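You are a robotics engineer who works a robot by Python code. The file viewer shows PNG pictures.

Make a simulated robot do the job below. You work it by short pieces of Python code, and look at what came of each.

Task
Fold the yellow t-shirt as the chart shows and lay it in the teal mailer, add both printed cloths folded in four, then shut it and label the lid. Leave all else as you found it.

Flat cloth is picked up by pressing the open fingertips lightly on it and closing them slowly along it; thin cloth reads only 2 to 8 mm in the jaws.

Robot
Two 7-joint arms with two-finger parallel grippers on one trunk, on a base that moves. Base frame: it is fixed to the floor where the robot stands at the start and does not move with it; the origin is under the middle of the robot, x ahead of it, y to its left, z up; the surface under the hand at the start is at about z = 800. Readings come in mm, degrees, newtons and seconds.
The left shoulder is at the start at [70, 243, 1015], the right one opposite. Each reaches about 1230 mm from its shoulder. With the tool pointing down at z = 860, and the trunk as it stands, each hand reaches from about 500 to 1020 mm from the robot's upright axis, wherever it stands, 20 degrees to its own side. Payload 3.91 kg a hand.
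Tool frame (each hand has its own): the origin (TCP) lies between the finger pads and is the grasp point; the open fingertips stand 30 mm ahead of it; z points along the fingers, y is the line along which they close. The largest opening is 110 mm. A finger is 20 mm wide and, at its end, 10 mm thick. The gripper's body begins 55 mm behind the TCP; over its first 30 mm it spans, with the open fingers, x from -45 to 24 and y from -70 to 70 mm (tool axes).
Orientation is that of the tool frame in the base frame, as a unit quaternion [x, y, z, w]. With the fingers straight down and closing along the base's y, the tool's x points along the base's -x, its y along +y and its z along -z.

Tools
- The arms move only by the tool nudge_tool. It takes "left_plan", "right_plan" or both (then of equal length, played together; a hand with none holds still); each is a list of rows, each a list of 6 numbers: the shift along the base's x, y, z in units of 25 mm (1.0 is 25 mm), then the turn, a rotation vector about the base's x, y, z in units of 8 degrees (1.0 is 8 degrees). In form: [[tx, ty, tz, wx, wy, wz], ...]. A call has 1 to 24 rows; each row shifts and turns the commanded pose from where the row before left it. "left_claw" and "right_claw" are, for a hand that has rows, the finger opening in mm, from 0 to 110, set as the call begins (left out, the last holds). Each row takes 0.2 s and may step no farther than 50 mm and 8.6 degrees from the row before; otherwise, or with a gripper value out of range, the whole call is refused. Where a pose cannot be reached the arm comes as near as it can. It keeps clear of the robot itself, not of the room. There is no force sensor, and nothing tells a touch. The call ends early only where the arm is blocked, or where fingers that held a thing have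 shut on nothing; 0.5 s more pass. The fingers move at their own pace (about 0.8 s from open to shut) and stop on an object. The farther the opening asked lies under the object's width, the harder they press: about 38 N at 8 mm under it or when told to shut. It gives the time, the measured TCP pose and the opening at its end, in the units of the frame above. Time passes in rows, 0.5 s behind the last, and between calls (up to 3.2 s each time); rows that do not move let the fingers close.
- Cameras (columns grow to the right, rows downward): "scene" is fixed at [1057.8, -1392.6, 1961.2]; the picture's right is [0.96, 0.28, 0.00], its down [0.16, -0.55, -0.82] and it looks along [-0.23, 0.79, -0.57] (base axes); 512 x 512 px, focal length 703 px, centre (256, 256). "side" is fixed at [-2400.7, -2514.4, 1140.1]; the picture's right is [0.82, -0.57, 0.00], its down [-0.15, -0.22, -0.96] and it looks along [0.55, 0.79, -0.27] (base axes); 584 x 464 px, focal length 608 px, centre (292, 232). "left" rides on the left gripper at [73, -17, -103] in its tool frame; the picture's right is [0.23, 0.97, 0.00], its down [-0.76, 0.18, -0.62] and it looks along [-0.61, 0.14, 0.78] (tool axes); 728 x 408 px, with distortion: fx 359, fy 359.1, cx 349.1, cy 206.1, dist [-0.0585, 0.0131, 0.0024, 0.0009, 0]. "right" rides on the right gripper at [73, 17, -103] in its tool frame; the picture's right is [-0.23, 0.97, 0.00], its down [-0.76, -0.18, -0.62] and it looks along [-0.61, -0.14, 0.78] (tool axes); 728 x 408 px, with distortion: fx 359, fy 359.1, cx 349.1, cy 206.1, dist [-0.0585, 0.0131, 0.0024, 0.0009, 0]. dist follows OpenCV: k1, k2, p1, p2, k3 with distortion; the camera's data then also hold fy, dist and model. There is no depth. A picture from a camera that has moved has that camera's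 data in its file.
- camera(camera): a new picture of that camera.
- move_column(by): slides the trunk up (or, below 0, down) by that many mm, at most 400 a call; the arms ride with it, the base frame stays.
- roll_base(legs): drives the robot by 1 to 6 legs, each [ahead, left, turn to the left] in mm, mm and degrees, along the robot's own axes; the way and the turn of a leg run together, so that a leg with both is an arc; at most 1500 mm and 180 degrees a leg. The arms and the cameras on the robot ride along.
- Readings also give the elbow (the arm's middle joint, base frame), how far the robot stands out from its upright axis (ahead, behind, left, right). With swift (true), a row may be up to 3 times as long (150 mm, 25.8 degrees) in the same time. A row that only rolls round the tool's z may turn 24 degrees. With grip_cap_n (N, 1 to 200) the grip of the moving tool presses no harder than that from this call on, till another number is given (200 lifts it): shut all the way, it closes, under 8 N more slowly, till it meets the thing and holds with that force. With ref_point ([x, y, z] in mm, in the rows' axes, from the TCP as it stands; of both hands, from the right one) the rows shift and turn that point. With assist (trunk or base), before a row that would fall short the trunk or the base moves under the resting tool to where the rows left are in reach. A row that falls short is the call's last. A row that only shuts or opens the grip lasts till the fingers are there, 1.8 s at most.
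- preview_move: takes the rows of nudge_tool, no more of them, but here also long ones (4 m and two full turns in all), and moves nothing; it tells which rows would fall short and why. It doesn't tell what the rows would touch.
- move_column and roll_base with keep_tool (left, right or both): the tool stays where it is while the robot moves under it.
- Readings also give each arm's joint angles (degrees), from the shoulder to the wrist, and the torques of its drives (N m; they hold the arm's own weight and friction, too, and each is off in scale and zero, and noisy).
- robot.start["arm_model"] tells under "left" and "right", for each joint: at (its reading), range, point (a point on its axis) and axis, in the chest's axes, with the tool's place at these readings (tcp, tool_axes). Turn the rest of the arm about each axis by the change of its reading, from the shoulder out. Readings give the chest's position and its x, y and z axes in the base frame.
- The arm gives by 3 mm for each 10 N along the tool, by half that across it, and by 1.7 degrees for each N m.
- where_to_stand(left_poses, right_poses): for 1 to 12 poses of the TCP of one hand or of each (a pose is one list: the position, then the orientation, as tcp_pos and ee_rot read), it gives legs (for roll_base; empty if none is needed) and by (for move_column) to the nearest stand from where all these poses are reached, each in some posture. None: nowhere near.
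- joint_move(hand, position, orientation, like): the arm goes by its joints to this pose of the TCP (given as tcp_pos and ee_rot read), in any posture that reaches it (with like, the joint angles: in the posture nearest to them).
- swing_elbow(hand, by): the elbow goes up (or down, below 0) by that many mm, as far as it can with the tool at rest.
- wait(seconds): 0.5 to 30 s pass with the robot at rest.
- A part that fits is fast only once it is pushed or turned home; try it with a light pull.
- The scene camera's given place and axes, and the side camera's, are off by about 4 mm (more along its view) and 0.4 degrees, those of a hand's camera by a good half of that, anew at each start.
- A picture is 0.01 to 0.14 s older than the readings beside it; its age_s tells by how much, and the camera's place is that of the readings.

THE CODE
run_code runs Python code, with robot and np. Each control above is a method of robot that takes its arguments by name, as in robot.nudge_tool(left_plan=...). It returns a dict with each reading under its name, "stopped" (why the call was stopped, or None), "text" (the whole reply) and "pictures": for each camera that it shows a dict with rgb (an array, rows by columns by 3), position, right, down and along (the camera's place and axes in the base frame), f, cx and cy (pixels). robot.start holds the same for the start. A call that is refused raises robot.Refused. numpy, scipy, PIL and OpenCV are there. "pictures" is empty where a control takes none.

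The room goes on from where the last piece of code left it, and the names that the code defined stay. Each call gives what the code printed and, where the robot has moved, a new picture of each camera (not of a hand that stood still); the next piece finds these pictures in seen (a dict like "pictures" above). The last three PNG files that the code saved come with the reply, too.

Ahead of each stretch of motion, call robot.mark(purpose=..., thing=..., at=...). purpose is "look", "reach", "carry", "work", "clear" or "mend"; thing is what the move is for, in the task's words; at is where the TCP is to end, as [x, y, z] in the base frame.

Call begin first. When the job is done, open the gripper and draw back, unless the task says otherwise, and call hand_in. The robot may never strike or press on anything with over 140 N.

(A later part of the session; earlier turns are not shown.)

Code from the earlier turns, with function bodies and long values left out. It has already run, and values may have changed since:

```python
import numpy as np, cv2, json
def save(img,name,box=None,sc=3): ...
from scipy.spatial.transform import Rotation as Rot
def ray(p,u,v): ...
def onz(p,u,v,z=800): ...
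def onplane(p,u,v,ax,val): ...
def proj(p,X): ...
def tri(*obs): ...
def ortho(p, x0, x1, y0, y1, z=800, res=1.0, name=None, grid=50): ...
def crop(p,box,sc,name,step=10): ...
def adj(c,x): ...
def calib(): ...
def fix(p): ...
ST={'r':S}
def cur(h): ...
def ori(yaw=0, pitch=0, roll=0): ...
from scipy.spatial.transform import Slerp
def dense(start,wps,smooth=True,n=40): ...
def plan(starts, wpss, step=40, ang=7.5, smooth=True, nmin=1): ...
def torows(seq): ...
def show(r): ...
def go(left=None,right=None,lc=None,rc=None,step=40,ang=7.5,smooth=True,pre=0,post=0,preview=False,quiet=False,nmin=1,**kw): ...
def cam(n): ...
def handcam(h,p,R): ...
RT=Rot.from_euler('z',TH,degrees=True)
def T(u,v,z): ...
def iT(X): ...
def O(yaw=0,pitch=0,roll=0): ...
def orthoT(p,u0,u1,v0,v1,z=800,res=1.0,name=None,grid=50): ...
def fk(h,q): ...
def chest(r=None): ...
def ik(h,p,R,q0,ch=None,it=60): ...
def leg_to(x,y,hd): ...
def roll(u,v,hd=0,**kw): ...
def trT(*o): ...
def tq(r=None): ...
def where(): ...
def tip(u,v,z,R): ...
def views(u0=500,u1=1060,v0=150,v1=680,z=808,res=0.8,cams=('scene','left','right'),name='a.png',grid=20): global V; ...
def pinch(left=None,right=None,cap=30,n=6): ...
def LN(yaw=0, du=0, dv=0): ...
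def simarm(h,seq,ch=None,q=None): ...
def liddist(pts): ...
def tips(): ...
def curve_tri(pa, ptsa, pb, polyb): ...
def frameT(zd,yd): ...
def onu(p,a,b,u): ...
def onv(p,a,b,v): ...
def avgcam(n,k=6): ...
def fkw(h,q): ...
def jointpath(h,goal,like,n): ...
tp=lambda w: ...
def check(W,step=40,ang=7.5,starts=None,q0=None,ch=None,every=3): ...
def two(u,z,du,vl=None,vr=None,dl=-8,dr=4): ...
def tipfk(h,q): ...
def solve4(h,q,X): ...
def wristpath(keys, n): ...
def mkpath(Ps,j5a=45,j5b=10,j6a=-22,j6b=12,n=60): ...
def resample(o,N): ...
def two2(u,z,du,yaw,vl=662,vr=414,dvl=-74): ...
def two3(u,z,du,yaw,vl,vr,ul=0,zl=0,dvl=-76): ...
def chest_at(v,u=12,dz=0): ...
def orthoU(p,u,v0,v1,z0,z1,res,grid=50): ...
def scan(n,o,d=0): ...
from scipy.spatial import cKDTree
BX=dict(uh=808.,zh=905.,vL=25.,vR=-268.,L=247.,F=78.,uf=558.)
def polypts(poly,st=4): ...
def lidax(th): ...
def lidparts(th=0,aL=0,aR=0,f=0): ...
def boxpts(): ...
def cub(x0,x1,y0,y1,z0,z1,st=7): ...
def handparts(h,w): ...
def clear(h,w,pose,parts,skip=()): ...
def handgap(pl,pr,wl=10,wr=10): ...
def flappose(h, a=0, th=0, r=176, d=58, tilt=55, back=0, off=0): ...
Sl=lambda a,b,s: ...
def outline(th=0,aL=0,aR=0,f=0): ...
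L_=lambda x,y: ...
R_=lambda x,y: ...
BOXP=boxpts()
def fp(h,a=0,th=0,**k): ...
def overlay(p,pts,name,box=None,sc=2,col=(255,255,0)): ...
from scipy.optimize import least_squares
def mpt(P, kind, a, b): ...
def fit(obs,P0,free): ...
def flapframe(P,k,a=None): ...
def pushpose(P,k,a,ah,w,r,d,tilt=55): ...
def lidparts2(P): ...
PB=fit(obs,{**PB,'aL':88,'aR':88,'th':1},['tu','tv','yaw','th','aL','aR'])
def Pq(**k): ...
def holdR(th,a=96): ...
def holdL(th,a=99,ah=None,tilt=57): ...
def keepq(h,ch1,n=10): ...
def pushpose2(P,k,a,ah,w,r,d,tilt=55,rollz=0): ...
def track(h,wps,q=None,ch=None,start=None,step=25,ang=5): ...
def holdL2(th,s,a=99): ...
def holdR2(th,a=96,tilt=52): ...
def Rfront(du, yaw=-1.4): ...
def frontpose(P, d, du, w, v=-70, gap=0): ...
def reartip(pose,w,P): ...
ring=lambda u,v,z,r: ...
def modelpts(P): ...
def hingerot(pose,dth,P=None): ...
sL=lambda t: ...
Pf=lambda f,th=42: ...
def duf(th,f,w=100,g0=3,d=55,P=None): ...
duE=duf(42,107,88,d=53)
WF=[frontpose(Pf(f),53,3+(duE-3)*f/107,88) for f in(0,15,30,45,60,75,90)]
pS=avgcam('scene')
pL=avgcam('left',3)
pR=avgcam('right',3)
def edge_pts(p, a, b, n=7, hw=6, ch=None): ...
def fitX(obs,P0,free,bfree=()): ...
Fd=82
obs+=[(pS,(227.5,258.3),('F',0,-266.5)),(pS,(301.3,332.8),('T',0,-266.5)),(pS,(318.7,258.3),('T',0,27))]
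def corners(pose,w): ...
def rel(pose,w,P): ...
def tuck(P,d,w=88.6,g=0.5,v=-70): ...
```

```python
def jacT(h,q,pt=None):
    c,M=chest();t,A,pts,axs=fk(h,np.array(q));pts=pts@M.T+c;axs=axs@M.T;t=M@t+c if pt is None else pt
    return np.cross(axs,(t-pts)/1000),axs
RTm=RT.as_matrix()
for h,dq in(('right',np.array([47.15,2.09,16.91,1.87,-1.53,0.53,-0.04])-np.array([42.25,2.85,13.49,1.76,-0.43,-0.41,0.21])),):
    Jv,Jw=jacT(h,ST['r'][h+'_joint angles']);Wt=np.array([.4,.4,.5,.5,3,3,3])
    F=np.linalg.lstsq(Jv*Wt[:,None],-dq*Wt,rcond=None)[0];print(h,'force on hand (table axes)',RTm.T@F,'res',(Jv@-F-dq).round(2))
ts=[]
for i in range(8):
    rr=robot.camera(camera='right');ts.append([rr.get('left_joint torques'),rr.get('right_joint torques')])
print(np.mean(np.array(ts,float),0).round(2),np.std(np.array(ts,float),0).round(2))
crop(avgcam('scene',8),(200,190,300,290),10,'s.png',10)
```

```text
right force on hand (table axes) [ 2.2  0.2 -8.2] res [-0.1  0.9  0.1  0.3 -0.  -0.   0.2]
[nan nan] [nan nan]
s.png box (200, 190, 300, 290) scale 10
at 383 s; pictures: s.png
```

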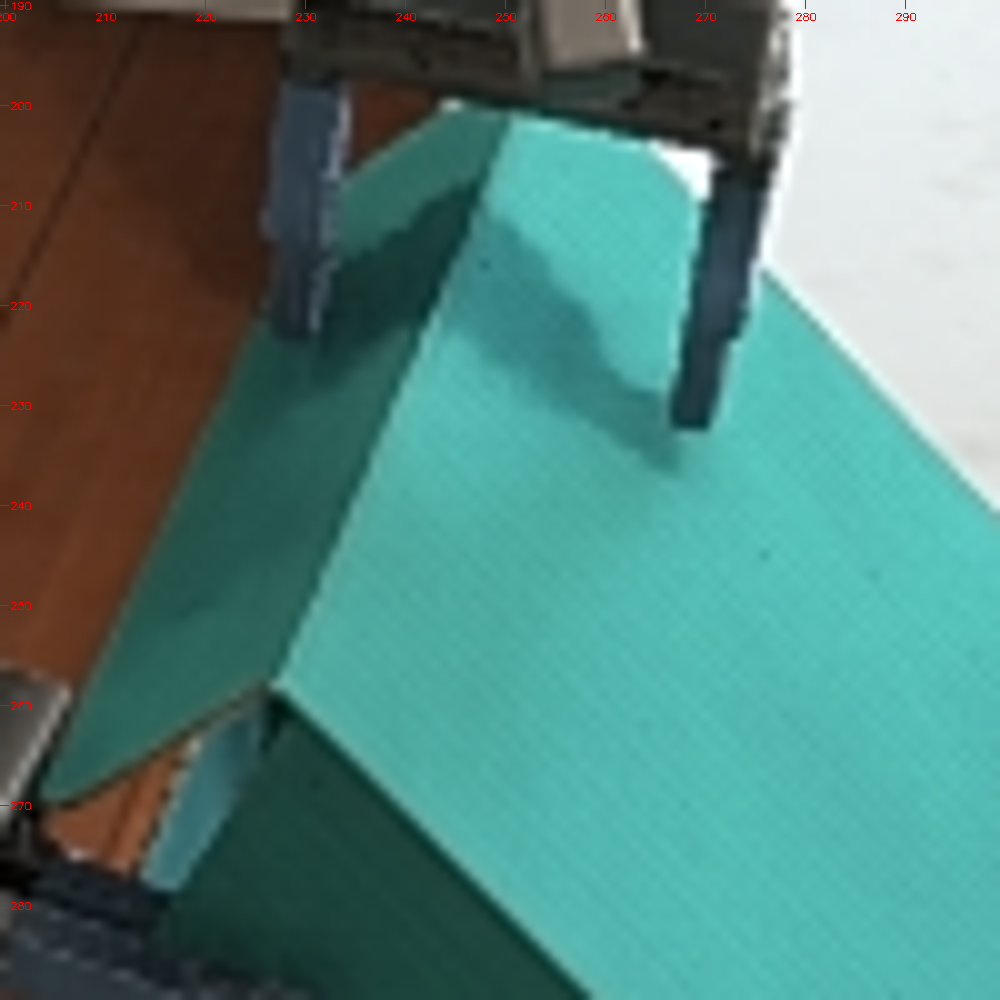

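```python
def handcloud(h,w,pose):
    return iT(pose[0]+np.vstack(handparts(h,w))@pose[1].as_matrix().T)
def armclear(pts,clouds):
    A=iT(np.vstack([np.linspace(pts[1],pts[3],30),np.linspace(pts[3],pts[5],40)]));return [round(float(cKDTree(c).query(A)[0].min())) for c in clouds]
def Rdown(du=0,dv=0,yaw=-1.6): # camera toward +u, closing along v
    Rz=Rot.from_euler('z',yaw,degrees=True);z=np.array([np.tan(np.radians(du)),np.tan(np.radians(dv)),-1.]);z/=np.linalg.norm(z);x=np.array([1.,0,0]);x-=z*(x@z);return frameT(Rz.apply(z),Rz.apply(np.cross(z,x)))
pr,Rr_=cur('right');tr_=iT(pr+30*Rr_.as_matrix()[:,2]);zr=iT(pr+Rr_.as_matrix()[:,2])-iT(pr);print(tr_,np.round(zr,2))
Rs=Rdown(0);slr=Slerp([0,1],Rot.concatenate([Rr_,Rs]));print(np.degrees((Rs*Rr_.inv()).magnitude()))
WRo=[tip(*(tr_-52*zr+[0,-3,-3]),Rr_),tip(*(tr_-58*zr+[0,-60,-3]),slr(0.05)),tip(650,-385,985,slr(0.35)),tip(780,-350,960,slr(0.75)),tip(835,-250,935,slr(0.97)),tip(833,-130,925,Rs)]
seq=plan({'right':cur('right')},{'right':WRo},20,5)['right'];o=simarm('right',seq);parts=lidparts2(PB);LC=handcloud('left',88,cur('left'));LP=np.vstack(list(parts.values()))
ql=np.array(ST['r']['left_joint angles']);_,_,ptsL=ik('left',*cur('left'),ql);LA=iT(np.vstack([np.linspace(ptsL[3],ptsL[5],30)]))
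for i,(po,(q,e,pts)) in enumerate(zip(seq,o)):
    if i%2==0 or i==len(seq)-1: print(iT(po[0]+30*po[1].as_matrix()[:,2]).round(0),round(e,1),q.round(0),clear('right',16 if i<8 else 100,po,parts),'arm axis to lid, left hand, left forearm',armclear(pts,[LP,LC,LA]),'hands',handgap(cur('left'),po,88,100))
go(right=WRo,preview=True);
```

```text
[ 641.2 -256.8  991.1] [ 1.  -0.1 -0.2]
77.89180701125207
[ 641. -257.  991.] 0.1 [ 104.   16. -124.  122. -164.   98.  130.] {'body': 2, 'fing': 6} arm axis to lid, left hand, left forearm [141, 230, 374] hands 110
[ 594. -254.  998.] 0.0 [ 104.   15. -123.  127. -163.  103.  131.] {'body': 49, 'fing': 6} arm axis to lid, left hand, left forearm [184, 264, 397] hands 120
[ 588. -279. 1000.] 0.0 [ 105.   18. -123.  130. -162.  102.  131.] {'body': 54, 'fing': 14} arm axis to lid, left hand, left forearm [194, 283, 409] hands 143
[ 585. -322.  999.] 0.0 [ 107.   24. -124.  133. -161.   97.  129.] {'body': 53, 'fing': 47} arm axis to lid, left hand, left forearm [201, 307, 426] hands 185
[ 607. -358.  993.] 0.0 [ 109.   31. -124.  132. -154.   85.  123.] {'body': 40, 'fing': 36} arm axis to lid, left hand, left forearm [190, 307, 416] hands 195
[ 641. -383.  987.] 0.0 [ 111.   34. -124.  128. -144.   74.  116.] {'body': 53, 'fing': 58} arm axis to lid, left hand, left forearm [177, 283, 396] hands 192
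[ 675. -385.  980.] 0.0 [ 112.   34. -123.  121. -133.   67.  107.] {'body': 53, 'fing': 60} arm axis to lid, left hand, left forearm [162, 251, 367] hands 177
[ 714. -378.  974.] 0.0 [ 112.   32. -123.  113. -120.   61.   96.] {'body': 44, 'fing': 49} arm axis to lid, left hand, left forearm [137, 220, 337] hands 162
[ 752. -366.  967.] 0.0 [ 111.   29. -121.  103. -106.   59.   84.] {'body': 29, 'fing': 36} arm axis to lid, left hand, left forearm [127, 199, 313] hands 149
[ 781. -350.  960.] 0.0 [ 109.   26. -119.   94.  -93.   61.   73.] {'body': 22, 'fing': 28} arm axis to lid, left hand, left forearm [140, 184, 300] hands 132
[ 805. -324.  951.] 0.0 [ 106.   22. -117.   86.  -86.   64.   65.] {'body': 38, 'fing': 26} arm axis to lid, left hand, left forearm [154, 168, 287] hands 106
[ 826. -288.  942.] 0.0 [ 103.   17. -115.   77.  -79.   68.   59.] {'body': 55, 'fing': 34} arm axis to lid, left hand, left forearm [168, 158, 275] hands 81
[ 835. -250.  935.] 0.0 [ 100.   11. -113.   68.  -74.   73.   54.] {'body': 65, 'fing': 36} arm axis to lid, left hand, left forearm [168, 153, 265] hands 81
[ 838. -212.  931.] 0.0 [  99.    8. -113.   64.  -73.   74.   54.] {'body': 64, 'fing': 34} arm axis to lid, left hand, left forearm [154, 132, 245] hands 80
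[ 838. -172.  927.] 0.0 [  98.    4. -112.   60.  -72.   75.   54.] {'body': 63, 'fing': 31} arm axis to lid, left hand, left forearm [138, 107, 222] hands 67
[ 833. -130.  925.] 0.0 [  97.   -1. -112.   56.  -71.   76.   54.] {'body': 58, 'fing': 25} arm axis to lid, left hand, left forearm [123, 78, 195] hands 58
17 rows; every row is in reach
at 383 s; pictures: scene, side
```

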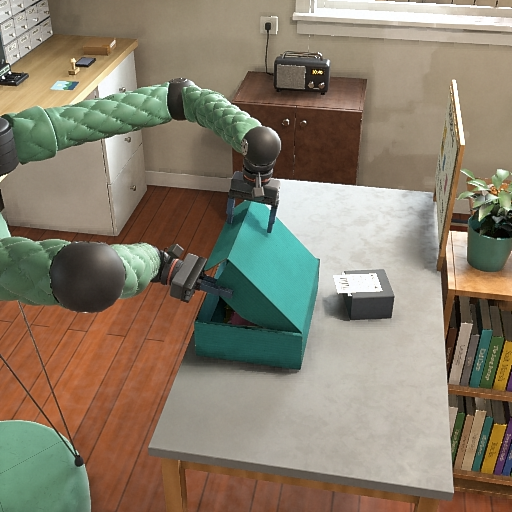

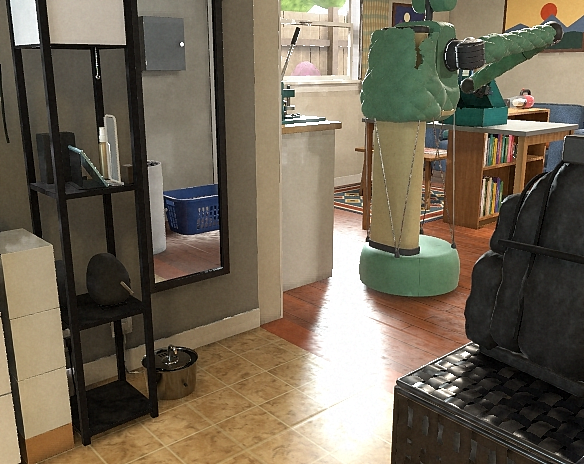

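```python
WRo=[tip(*(tr_-52*zr+[0,-3,-3]),Rr_),tip(*(tr_-58*zr+[0,-55,-3]),slr(0.05)),tip(625,-375,990,slr(0.27))]
robot.mark(purpose='clear',thing='side flap of the teal mailer lid',at=[float(x) for x in WRo[-1][0]])
r=go(right=WRo,rc=16,pre=2,step=[22,35,40]);tips()
pS=avgcam('scene');overlay(pS,modelpts(PB),'s.png',(160,170,340,380),4)
pL=avgcam('left',3);overlay(pL,modelpts(PB),'l.png',(0,0,728,320),2)
```

```text
9 rows
left [650.2, -0.6, 1079.2] [0.733, -0.678, -0.041, 0.043] w 88.8 J [90.5, 48.1, -82.4, 105.0, -82.4, 101.3, -33.2] elb [323.0, 362.0, 1208.0]
right [634.9, -309.4, 1006.7] [0.882, -0.005, 0.471, -0.021] w 16.4 J [111.9, 32.7, -124.6, 130.8, -147.9, 79.2, 120.2] elb [491.0, -757.0, 1356.0]
t 386.2 stopped None base [-70.8, -305.7, 5.4] chest [-60.4, -298.4, 1199.1]
left tip [ 643.1  -67.3 1049.4] w 88.8 tq [51.65, -0.63, 25.01, -1.41, -0.42, -0.08, -0.26]
right tip [ 624.6 -374.6  990. ] w 16.4 tq [41.24, -0.81, 14.68, 0.56, -1.15, 0.16, 0.0]
at 386 s; pictures: scene, right, side, s.png, l.png
```

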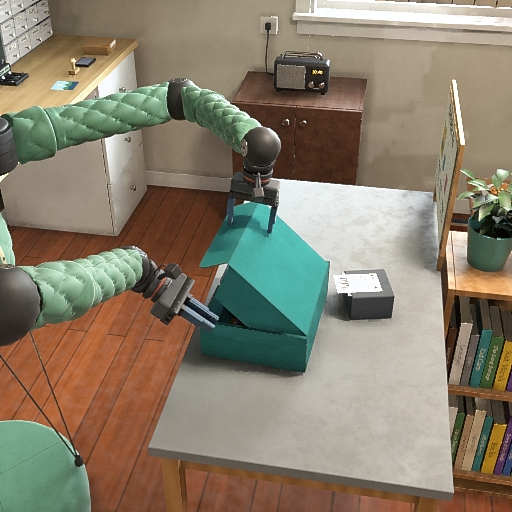

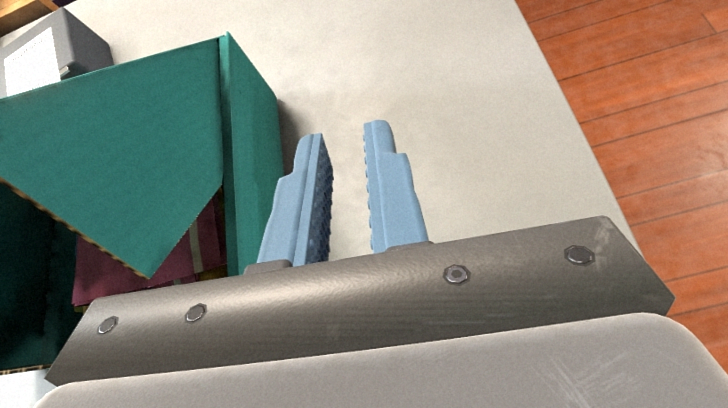

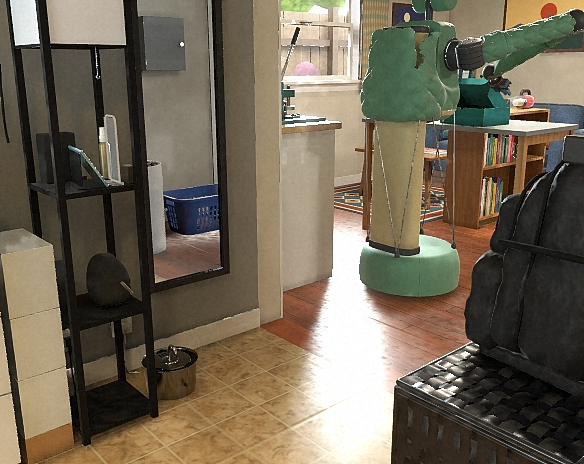

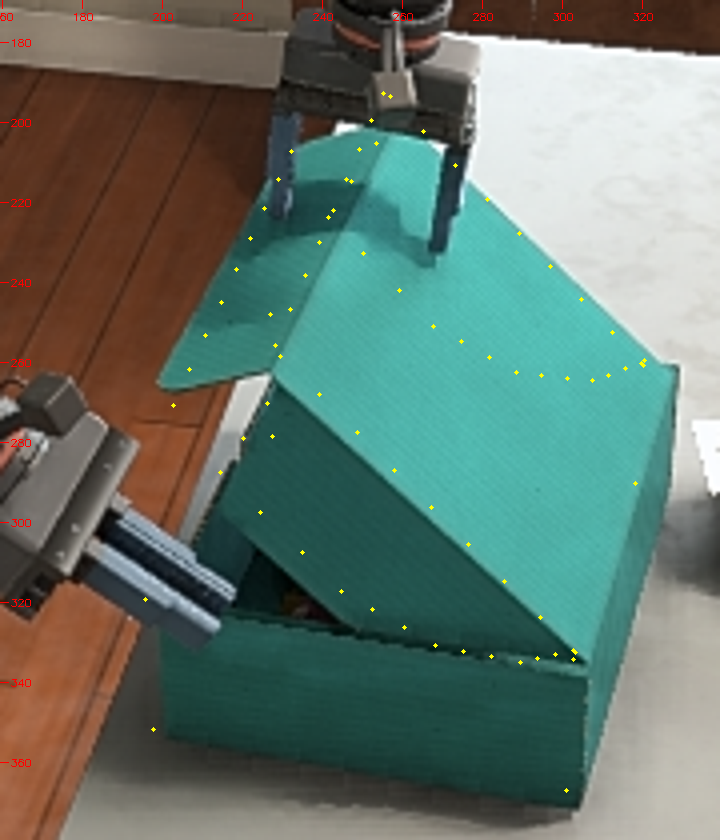

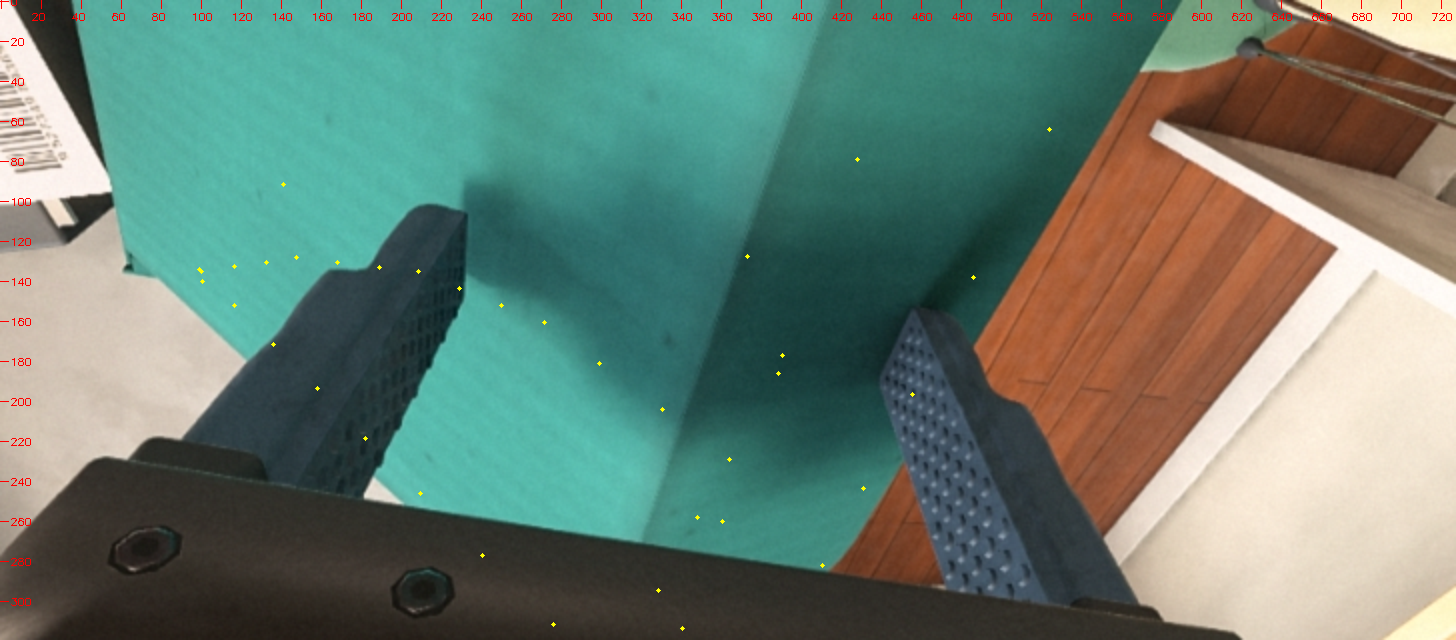

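```python
pR=avgcam('right',3)
def obsL(pL,crease,edge,hinge,side):
    o=[]
    if crease:
        for q in edge_pts(pL,*crease,5): o.append((pL,q,[('F',0,-170),('F',0,27)]))
    if edge:
        for q in edge_pts(pL,*edge,4): o.append((pL,q,[('F',BX['F'],-170),('F',BX['F'],27)]))
    if hinge:
        for q in edge_pts(pL,*hinge,3): o.append((pL,q,[('T',0,-200),('T',0,27)]))
    for s in side:
        for q in edge_pts(pL,*s,2,4): o.append((pL,q,[('T',0,27),('T',249,27)]))
    return o
obs=obsL(pL,((408,15),(324,260)),((581,15),(497,155)),((39,8),(61,120)),[((85,146),(116,173)),((186,238),(198,249))])
so=np.array([1.2,0.2])
obs+=[(pS,np.array((227.5,262.5))+so,('F',0,-266.5)),(pS,np.array((305.8,335))+so,('T',0,-266.5))]
P1,_=fitX(obs,Pq(th=47,f=67,tu=16,yaw=-4),['tu','tv','yaw','th','f'])
print(rel(cur('left'),88.6,P1))
print('hinge ends',mpt(P1,'T',0,-266.5),mpt(P1,'T',0,27))
overlay(pR,modelpts(P1),'r.png',(0,0,400,408),2.5)
overlay(pS,modelpts(P1),'s.png',(160,170,400,380),4)
```

```text
{'tu': 19.0, 'tv': 3.3, 'yaw': -4.5, 'th': 47.4, 'aL': 92.0, 'aR': 96.0, 'f': 65.1} res [ 0.2 -0.  -0.1  0.  -0.5  0.1  0.1 -0.1 -0.1  0.3  0.1 -0.1  0.1  0.  -0.2  1.  -0.5 -1.7  1.3  0.1]
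('near (d,gap)', [(59.6, 3.5), (50.9, -1.3)], 'far (r,gap)', [(203.0, 5.0), (194.9, 10.9)])
hinge ends [ 817.4 -272.8  903. ] [840.4  19.8 903. ]
at 386 s; pictures: r.png, s.png
```

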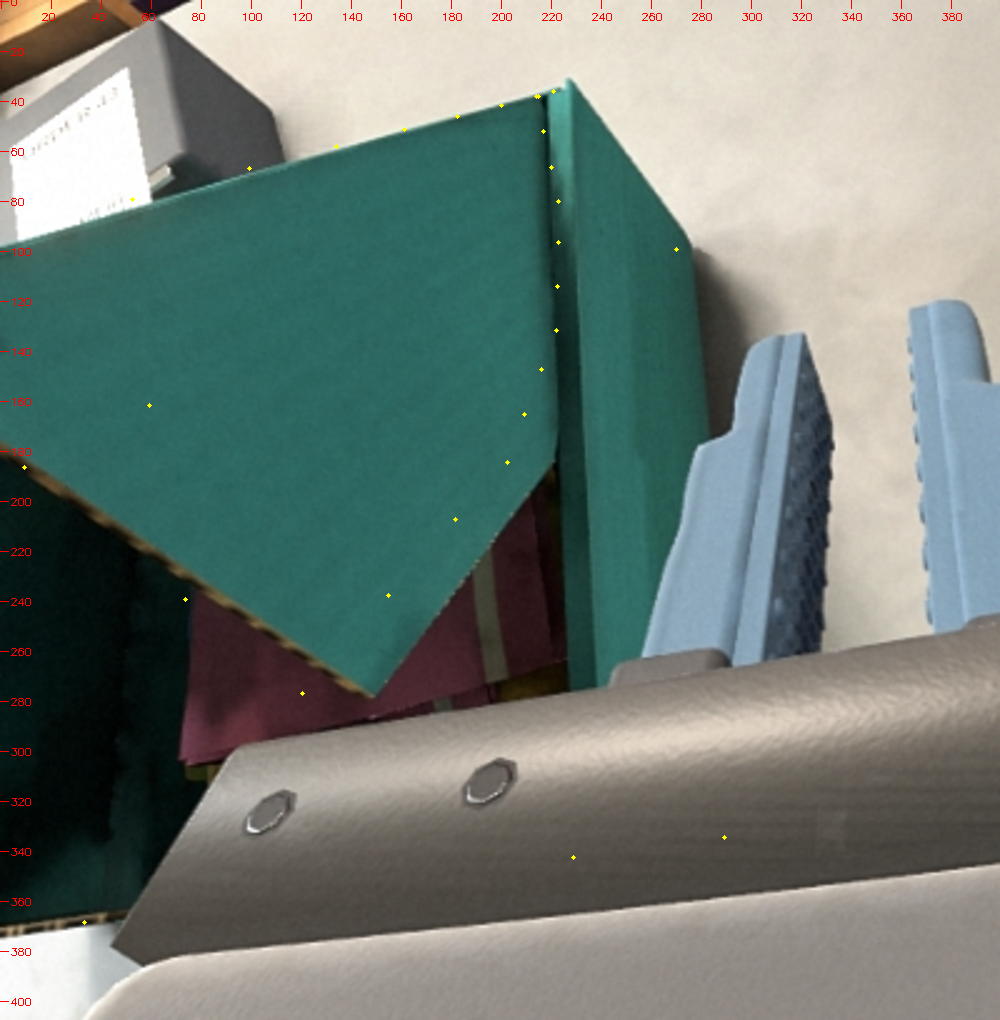

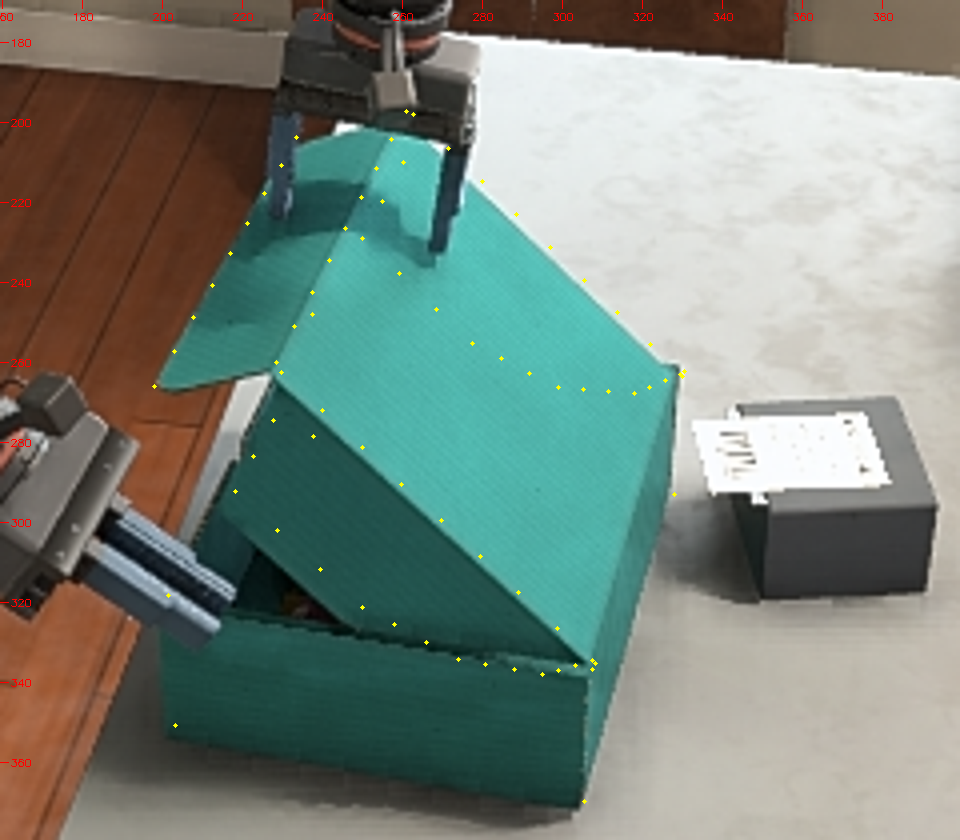

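```python
def boxcloud(P):
    c=np.array([683,-120,0.]);return Rot.from_euler('z',P['yaw'],degrees=True).apply(BOXP-c)+c+np.array([P['tu'],P['tv'],0])
def stoppose(P,gap=0,v=-122,z=885,du=-4):
    B=mpt(P,'B',(BX['uh']+gap+10,v,z),0);return tip(*B,Rdown(du,0,P['yaw']))
pr,Rr_=cur('right');S0=stoppose(P1,5);ts=iT(S0[0]+30*S0[1].as_matrix()[:,2]);print(ts)
slr=Slerp([0,1],Rot.concatenate([Rr_,S0[1]]))
WRo=[tip(715,-385,975,slr(0.35)),tip(800,-350,958,slr(0.72)),tip(845,-250,940,slr(0.97)),tip(ts[0]+3,ts[1]-12,918,S0[1]),S0]
seq=plan({'right':cur('right')},{'right':WRo},20,5)['right'];o=simarm('right',seq);parts={**lidparts2(P1),'box':boxcloud(P1)};LC=handcloud('left',88,cur('left'));LP=np.vstack(list(parts.values()))
ok=True
for i,(po,(q,e,pts)) in enumerate(zip(seq,o)):
    c=clear('right',100,po,parts);a=armclear(pts,[LP,LC]);ok&=e<1 and c['body']>15 and a[1]>75
    if i%3==0 or i==len(seq)-1: print(iT(po[0]+30*po[1].as_matrix()[:,2]).round(0),round(e,1),q.round(0),c,a,handgap(cur('left'),po,88,100))
pv=go(right=WRo,preview=True)
if ok and 'every row' in pv['text']:
    robot.mark(purpose='reach',thing='back wall of the teal mailer (to steady it)',at=[float(x) for x in S0[0]])
    r=go(right=WRo,rc=100,step=[45,45,45,38,17]);tips()
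    pS=avgcam('scene');overlay(pS,modelpts(P1),'s.png',(160,130,400,380),4)
```

```text
[ 843.7 -129.9  885. ]
[ 625. -375.  990.] 0.1 [ 111.   33. -125.  130. -148.   78.  120.] {'body': 52, 'fing': 57} [176, 293] 193
[ 679. -381.  981.] 0.0 [ 113.   33. -124.  120. -132.   66.  108.] {'body': 51, 'fing': 56} [158, 244] 170
[ 729. -385.  972.] 0.0 [ 113.   31. -123.  109. -113.   59.   92.] {'body': 49, 'fing': 54} [149, 219] 166
[ 782. -365.  963.] 0.0 [ 109.   26. -120.   94.  -93.   60.   74.] {'body': 37, 'fing': 39} [161, 198] 144
[ 816. -330.  954.] 0.0 [ 105.   21. -117.   81.  -80.   67.   62.] {'body': 57, 'fing': 32} [185, 185] 114
[ 841. -277.  945.] 0.0 [ 101.   13. -114.   68.  -72.   73.   55.] {'body': 76, 'fing': 40} [196, 177] 104
[ 847. -218.  935.] 0.0 [  98.    6. -113.   59.  -69.   78.   52.] {'body': 77, 'fing': 35} [176, 150] 107
[ 848. -157.  925.] 0.0 [  96.   -0. -112.   51.  -68.   79.   52.] {'body': 68, 'fing': 24} [145, 109] 91
[ 844. -130.  885.] 0.3 [  93.   -3. -113.   48.  -68.   78.   52.] {'body': 35, 'fing': 5} [108, 93] 89
13 rows; every row is in reach
14 rows
left [650.1, -0.4, 1079.2] [0.733, -0.678, -0.041, 0.043] w 88.8 J [90.6, 48.0, -82.4, 105.3, -82.4, 101.3, -32.8] elb [324.0, 361.0, 1210.0]
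right [854.2, -42.3, 914.9] [0.999, 0.014, -0.033, 0.002] w 100.2 J [94.3, -1.9, -111.6, 51.4, -70.0, 77.8, 53.8] elb [553.0, -430.0, 1227.0]
t 390.0 stopped None base [-70.8, -305.7, 5.4] chest [-58.6, -295.3, 1199.6]
left tip [ 643.1  -67.1 1049.4] w 88.8 tq [50.48, -1.17, 24.96, -1.81, -0.35, -0.05, -0.23]
right tip [ 843.3 -129.8  885. ] w 100.2 tq [60.47, 3.36, 13.16, -2.85, -0.32, -0.23, 0.05]
at 390 s; pictures: scene, right, side, s.png
```

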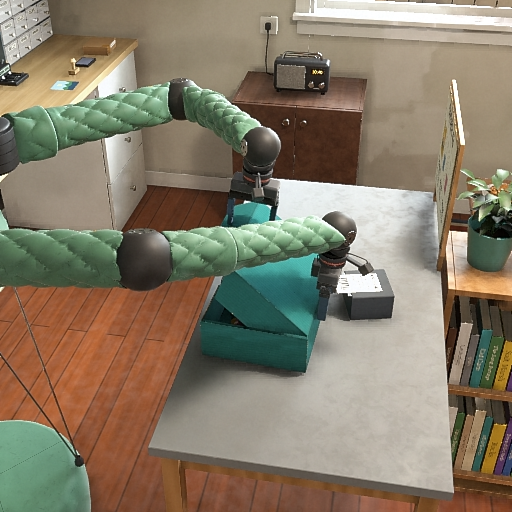

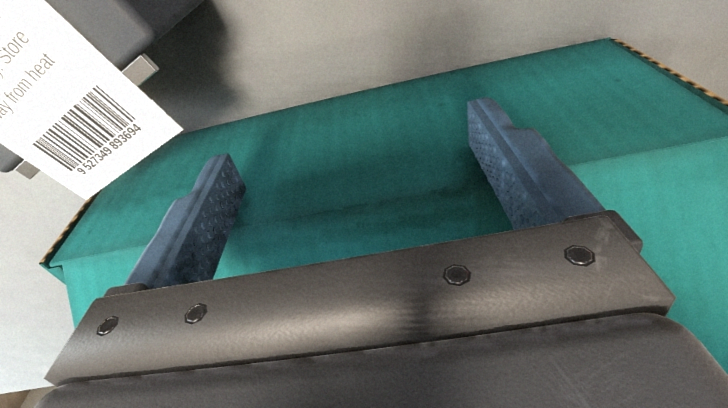

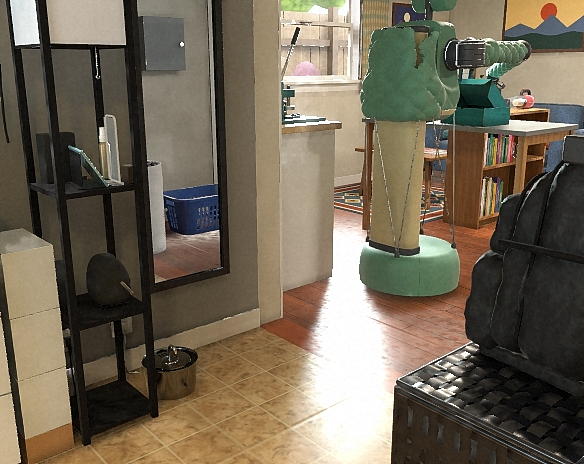

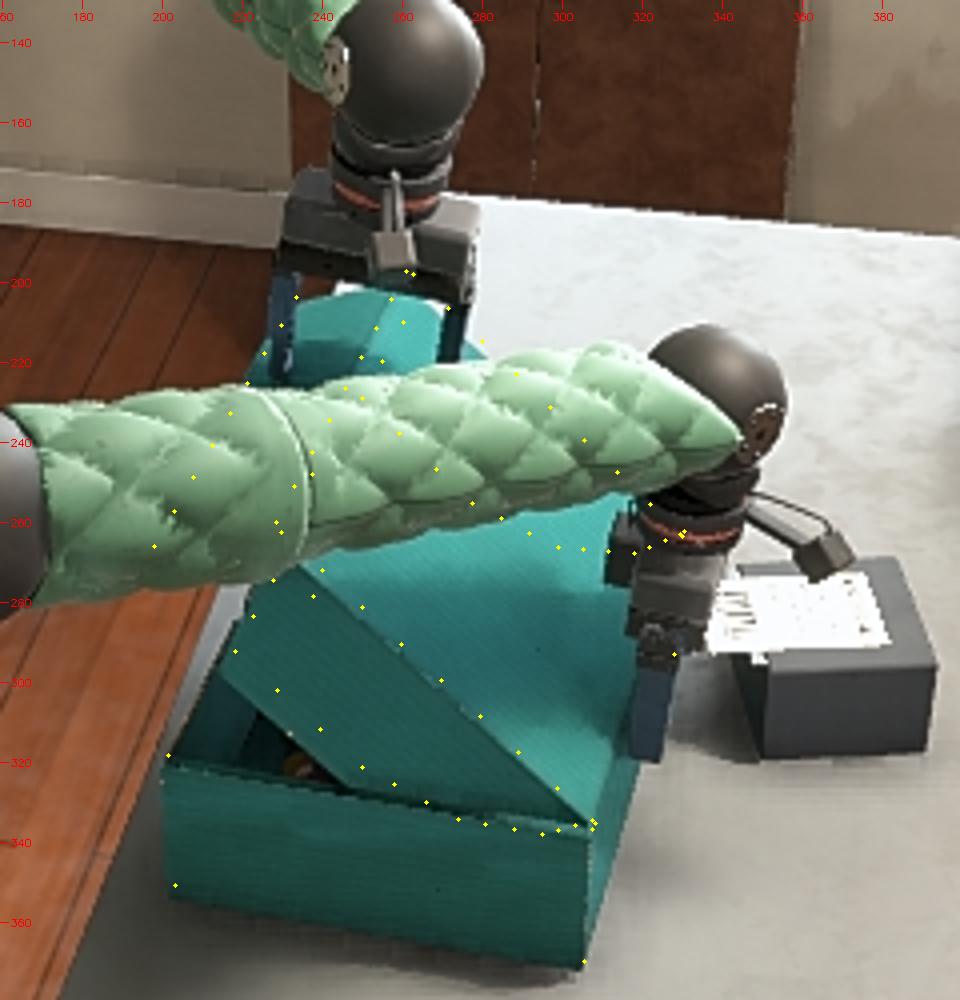

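```python
pLab2=avgcam('right',4)
def tuck2(P,d=53,g=0.5,v=-73,hy=-1.0,w=88.6):
    po,du=tuck(P,d,w,g,v);C=T(*mpt(P,'F',d,v));Rz=Rot.from_euler('z',hy-P['yaw'],degrees=True);return (C+Rz.apply(po[0]-C),Rz*po[1])
states=[dict(tu=17,yaw=-4.2,th=48,f=68),dict(tu=10,yaw=-3,th=49.5,f=78),dict(tu=2,yaw=-1.6,th=52,f=90),dict(tu=-5,yaw=-.5,th=56,f=100),dict(tu=-5,yaw=-.5,th=62,f=106),dict(tu=-5,yaw=-.5,th=67.5,f=108)]
Ps=[{**P1,**s} for s in states]
WL3=[tuck2(P,g=g) for P,g in zip(Ps,(4.5,3,1.5,.5,.5,.5))];WR3=[stoppose(P,0) for P in Ps]
print('now',iT(cur('left')[0]+30*cur('left')[1].as_matrix()[:,2]))
q=None
for P,a,b in zip(Ps,WL3,WR3):
    qr,e,pts=ik('right',*b,np.array(ST['r']['right_joint angles']))
    print(iT(a[0]+30*a[1].as_matrix()[:,2]).round(0),iT(b[0]+30*b[1].as_matrix()[:,2]).round(0),armclear(pts,[np.vstack(list(lidparts2(P).values())),handcloud('left',88,a)]),clear('right',100,b,lidparts2(P))['body'],handgap(a,b,88,100))
pv=go(left=WL3,right=WR3,step=12,ang=3,preview=True)
if 'every row' in pv['text']:
    robot.mark(purpose='work',thing='tuck the front flap of the teal mailer lid',at=[float(x) for x in WL3[-1][0]])
    r=go(left=WL3,right=WR3,step=12,ang=3);tips()
    pS=avgcam('scene');overlay(pS,modelpts(Ps[-1]),'s.png',(160,170,340,380),5)
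    pL=avgcam('left',3);overlay(pL,modelpts(Ps[-1]),'l.png',(0,0,728,320),2)
```

```text
now [ 643.1  -67.1 1049.4]
[ 638.  -63. 1046.] [ 837. -129.  885.] [112, 100] 33 91
[ 632.  -65. 1034.] [ 830. -126.  885.] [119, 100] 34 93
[ 625.  -68. 1018.] [ 822. -123.  885.] [130, 100] 37 94
[617. -70. 999.] [ 815. -120.  885.] [148, 105] 42 95
[614. -70. 976.] [ 815. -120.  885.] [172, 119] 48 100
[610. -70. 957.] [ 815. -120.  885.] [192, 136] 54 107
9 rows; every row is in reach
9 rows
left [606.3, -6.9, 987.0] [0.731, -0.674, 0.071, -0.078] w 89.0 J [84.9, 54.6, -86.0, 120.4, -104.3, 86.1, -25.0] elb [274.0, 398.0, 1171.0]
right [827.5, -36.2, 915.8] [0.999, 0.039, -0.033, -0.001] w 100.2 J [95.1, -0.5, -111.4, 57.0, -70.6, 76.5, 54.7] elb [555.0, -444.0, 1234.0]
t 392.1 stopped None base [-70.8, -305.7, 5.4] chest [-59.6, -294.9, 1198.9]
left tip [608.7 -69.3 957.7] w 89.0 tq [45.93, 0.14, 24.97, -2.55, -1.39, -0.51, -0.19]
right tip [ 817.4 -120.9  885.9] w 100.2 tq [57.37, 1.22, 15.2, -0.34, 0.66, 0.39, -0.24]
at 392 s; pictures: scene, right, left, side, s.png, l.png
```

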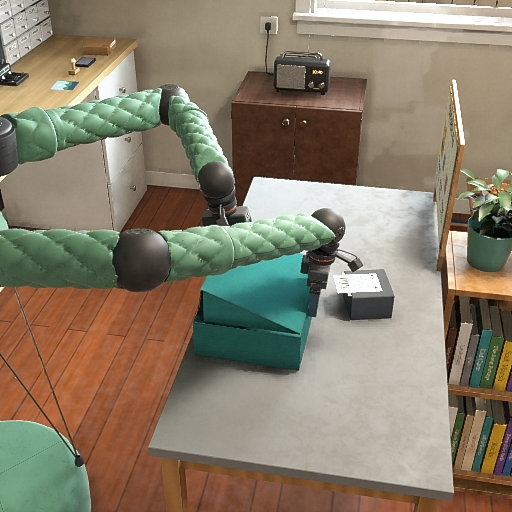

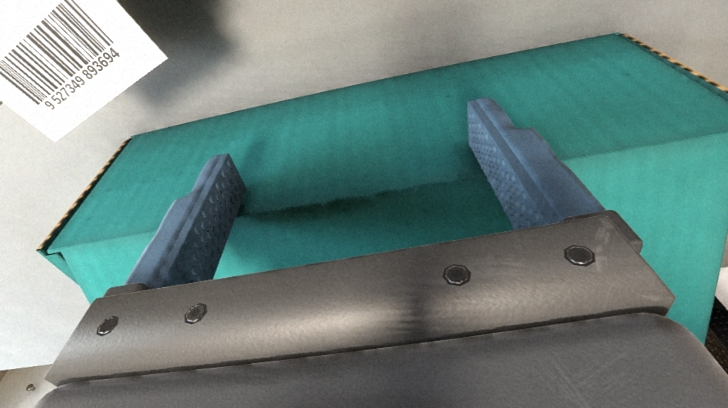

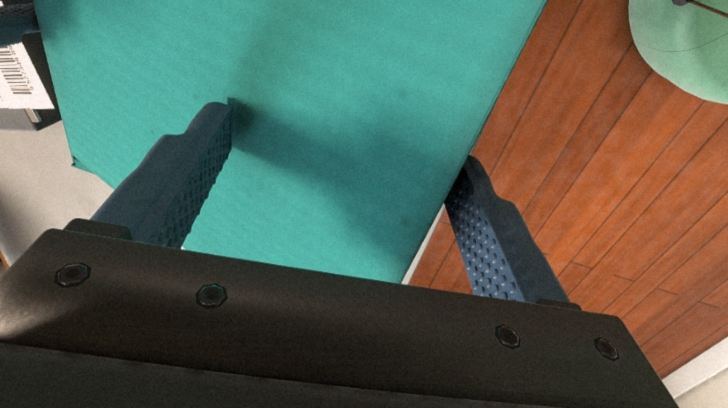

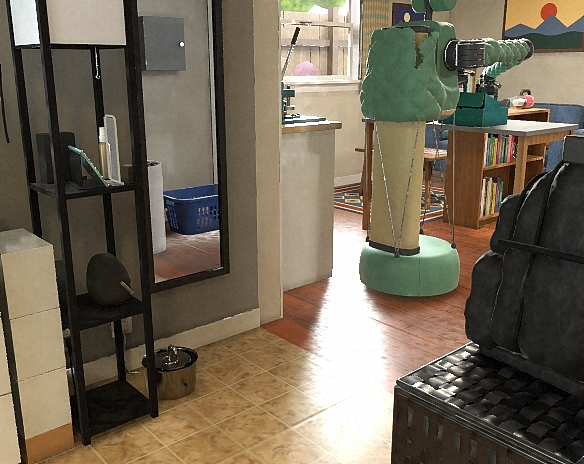

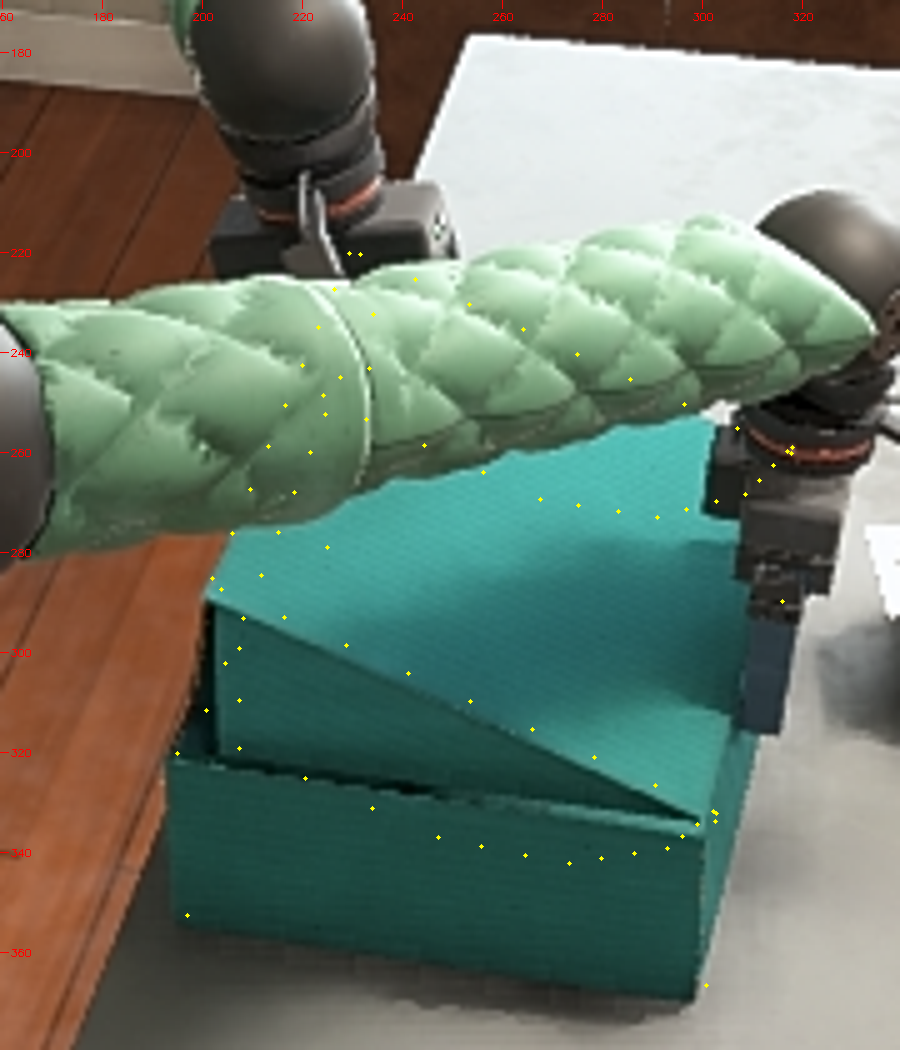

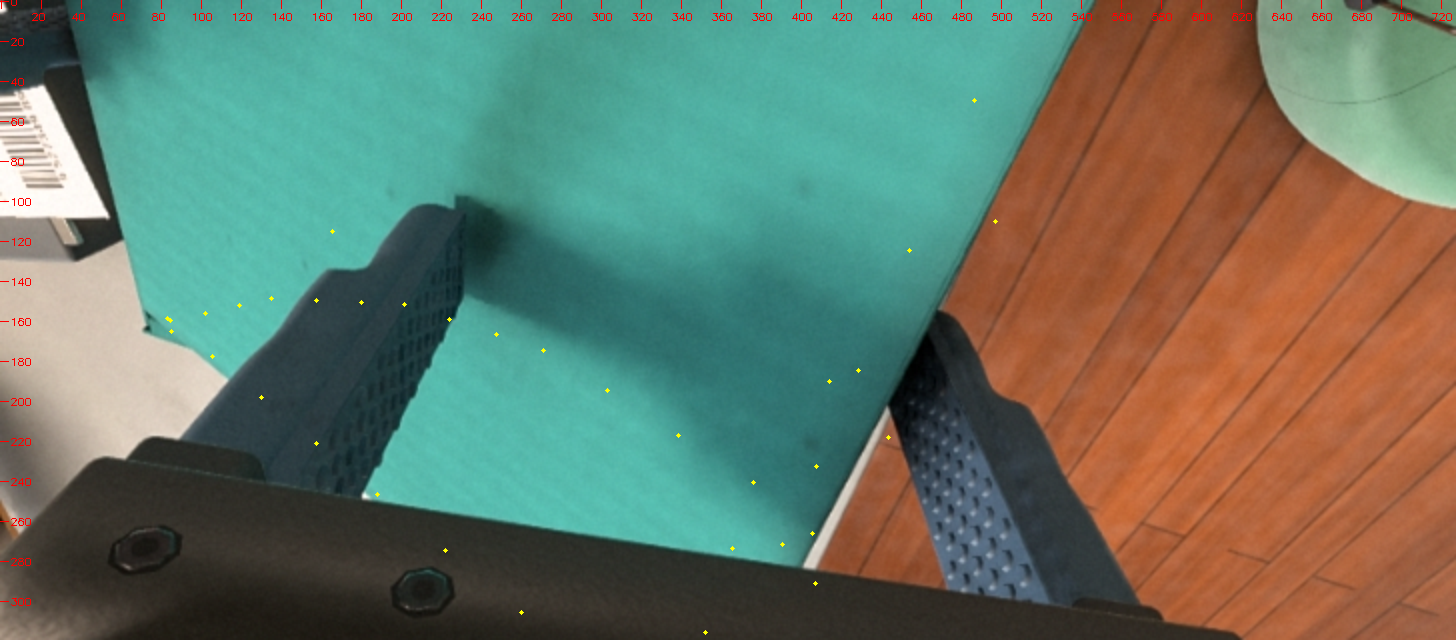

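```python
pS=avgcam('scene',8);pR=avgcam('right',3);pLab3=pR
im=pS['rgb'].astype(float);q=dict(pS);q['rgb']=np.clip(255*(im/255)**0.6,0,255).astype(np.uint8);crop(q,(180,275,240,335),16,'s.png',5)
obs=obsL(pL,((538,12),(474,145)),None,((42,40),(70,145)),[((99,177),(110,186))])
for q_ in edge_pts(pL,(438,212),(406,272),2,4): obs.append((pL,q_,[('F',0,-170),('F',0,27)]))
for q_ in edge_pts(pR,(580,158),(715,132),3,5)+edge_pts(pR,(62,251),(140,238),3,5): obs.append((pR,q_,[('T',0,-260),('T',0,20)]))
obs+=[(pS,np.array((200.3,288.5))+so,('F',0,-266.5)),(pS,np.array((299.5,333))+so,('T',0,-266.5))]
P2,_=fitX(obs,Ps[-1],['tu','tv','yaw','th'])
for f in(104,108,112): print(f,rel(cur('left'),88.6,{**P2,'f':f}),'edge',mpt({**P2,'f':f},'F',80,-70))
print('wall inner',mpt({**P2,'th':90},'F',0,-70))
overlay(pR,modelpts(P2),'r.png',(0,0,728,408),1.6)
```

```text
s.png box (180, 275, 240, 335) scale 16
{'tu': -2.5, 'tv': 5.7, 'yaw': -2.3, 'th': 69.0, 'aL': 92.0, 'aR': 96.0, 'f': 108.0} res [ 0.3  0.1  0.1  0.1  0.1  2.2  2.   1.8  0.8  0.8 -0.2 -0.2 -0.7 -0.5 -0.  -2.2 -0.7 -0.8 -1.  -2.   1.2 -0.7]
104 ('near (d,gap)', [(49.5, 10.4), (46.2, 0.9)], 'far (r,gap)', [(170.0, 3.3), (161.6, 8.8)]) edge [562.5 -59.5 914.7]
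108 ('near (d,gap)', [(48.6, 13.8), (46.0, 4.1)], 'far (r,gap)', [(170.0, 3.3), (161.6, 8.8)]) edge [568.1 -59.8 914.2]
112 ('near (d,gap)', [(47.6, 17.2), (45.6, 7.3)], 'far (r,gap)', [(170.0, 3.3), (161.6, 8.8)]) edge [573.7 -60.  914.1]
wall inner [555.4 -59.3 903. ]
at 392 s; pictures: s.png, r.png
```

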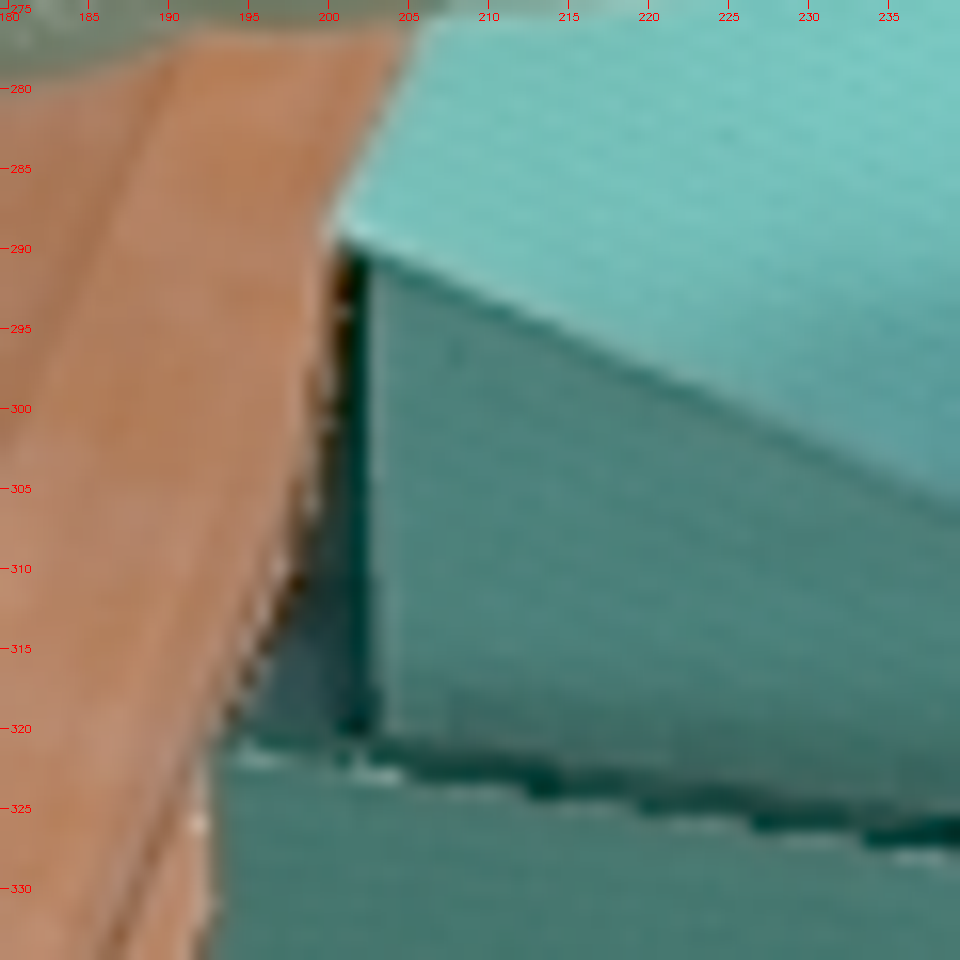

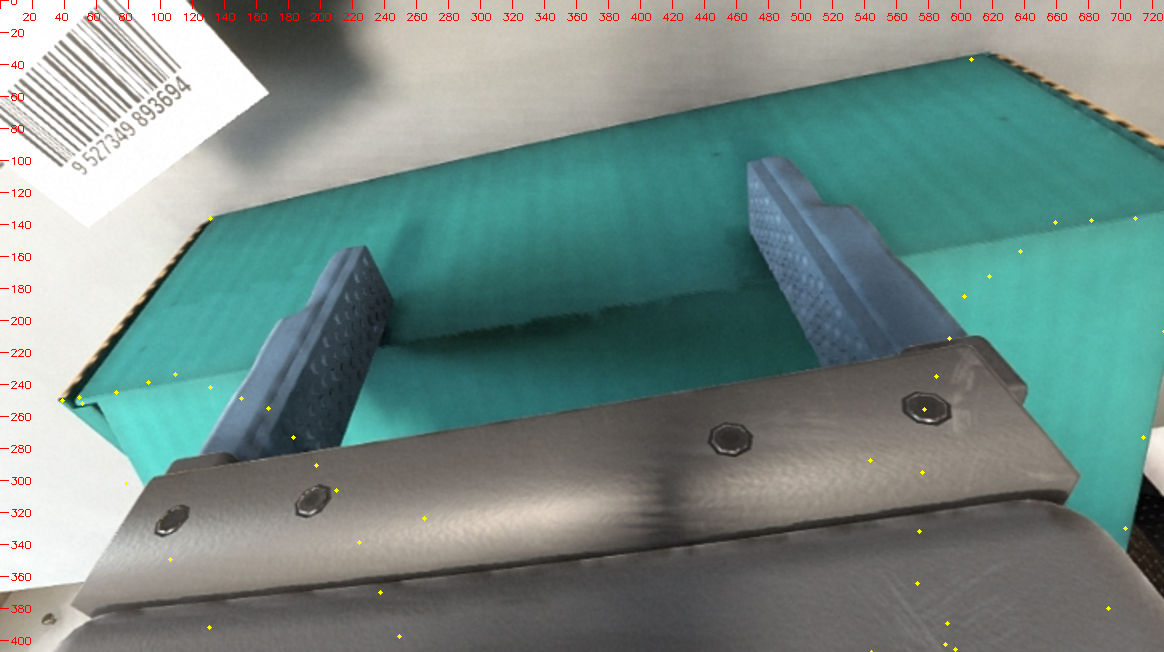

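```python
WL4=[tuck2({**P2,'th':t,'f':f},d=46.5,g=g,v=-80) for t,f,g in((70,106,3),(73,107,3),(76.5,106,3))]
print('now',[c.round(1).tolist() for c in corners(cur('left'),88.6)])
for p_ in WL4: print([c.round(1).tolist() for c in corners(p_,88.6)])
robot.mark(purpose='work',thing='tuck the front flap of the teal mailer lid',at=[float(x) for x in WL4[-1][0]])
r=go(left=WL4,step=7,ang=2.5);tips()
pS=avgcam('scene',8);pL=avgcam('left',3)
q=dict(pS);q['rgb']=np.clip(255*(pS['rgb']/255)**0.6,0,255).astype(np.uint8);crop(q,(180,275,240,335),16,'s.png',5)
overlay(pL,modelpts({**P2,'th':76.5,'f':106}),'l.png',(0,0,728,320),2)
```

```text
now [[555.6, -68.1, 946.3], [565.4, -68.3, 948.4], [652.0, -70.2, 967.0], [661.8, -70.5, 969.1]]
[[557.3, -69.6, 941.5], [567.1, -69.7, 943.7], [653.5, -71.2, 963.0], [663.3, -71.4, 965.2]]
[[556.5, -69.5, 928.3], [566.1, -69.7, 930.9], [651.5, -71.2, 954.4], [661.1, -71.3, 957.1]]
[[554.6, -69.4, 912.7], [564.0, -69.6, 916.0], [647.7, -71.1, 944.9], [657.2, -71.2, 948.2]]
5 rows
left [599.6, -9.4, 958.2] [0.727, -0.666, 0.112, -0.122] w 89.0 J [82.1, 55.9, -87.3, 123.9, -114.0, 82.1, -21.3] elb [262.0, 405.0, 1156.0]
right [827.5, -36.2, 915.5] [0.999, 0.04, -0.033, -0.001] w 100.2 J [95.1, -0.5, -111.4, 56.9, -70.6, 76.5, 54.6] elb [555.0, -444.0, 1234.0]
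t 393.5 stopped None base [-70.8, -305.7, 5.4] chest [-59.5, -295.1, 1198.9]
left tip [605.3 -71.1 929.8] w 89.0 tq [44.35, 2.45, 24.89, -2.01, -1.58, -0.33, -0.24]
right tip [ 817.4 -120.9  885.6] w 100.2 tq [57.56, 1.51, 15.03, -0.43, 0.49, 0.37, -0.17]
s.png box (180, 275, 240, 335) scale 16
at 393 s; pictures: scene, left, side, s.png, l.png
```

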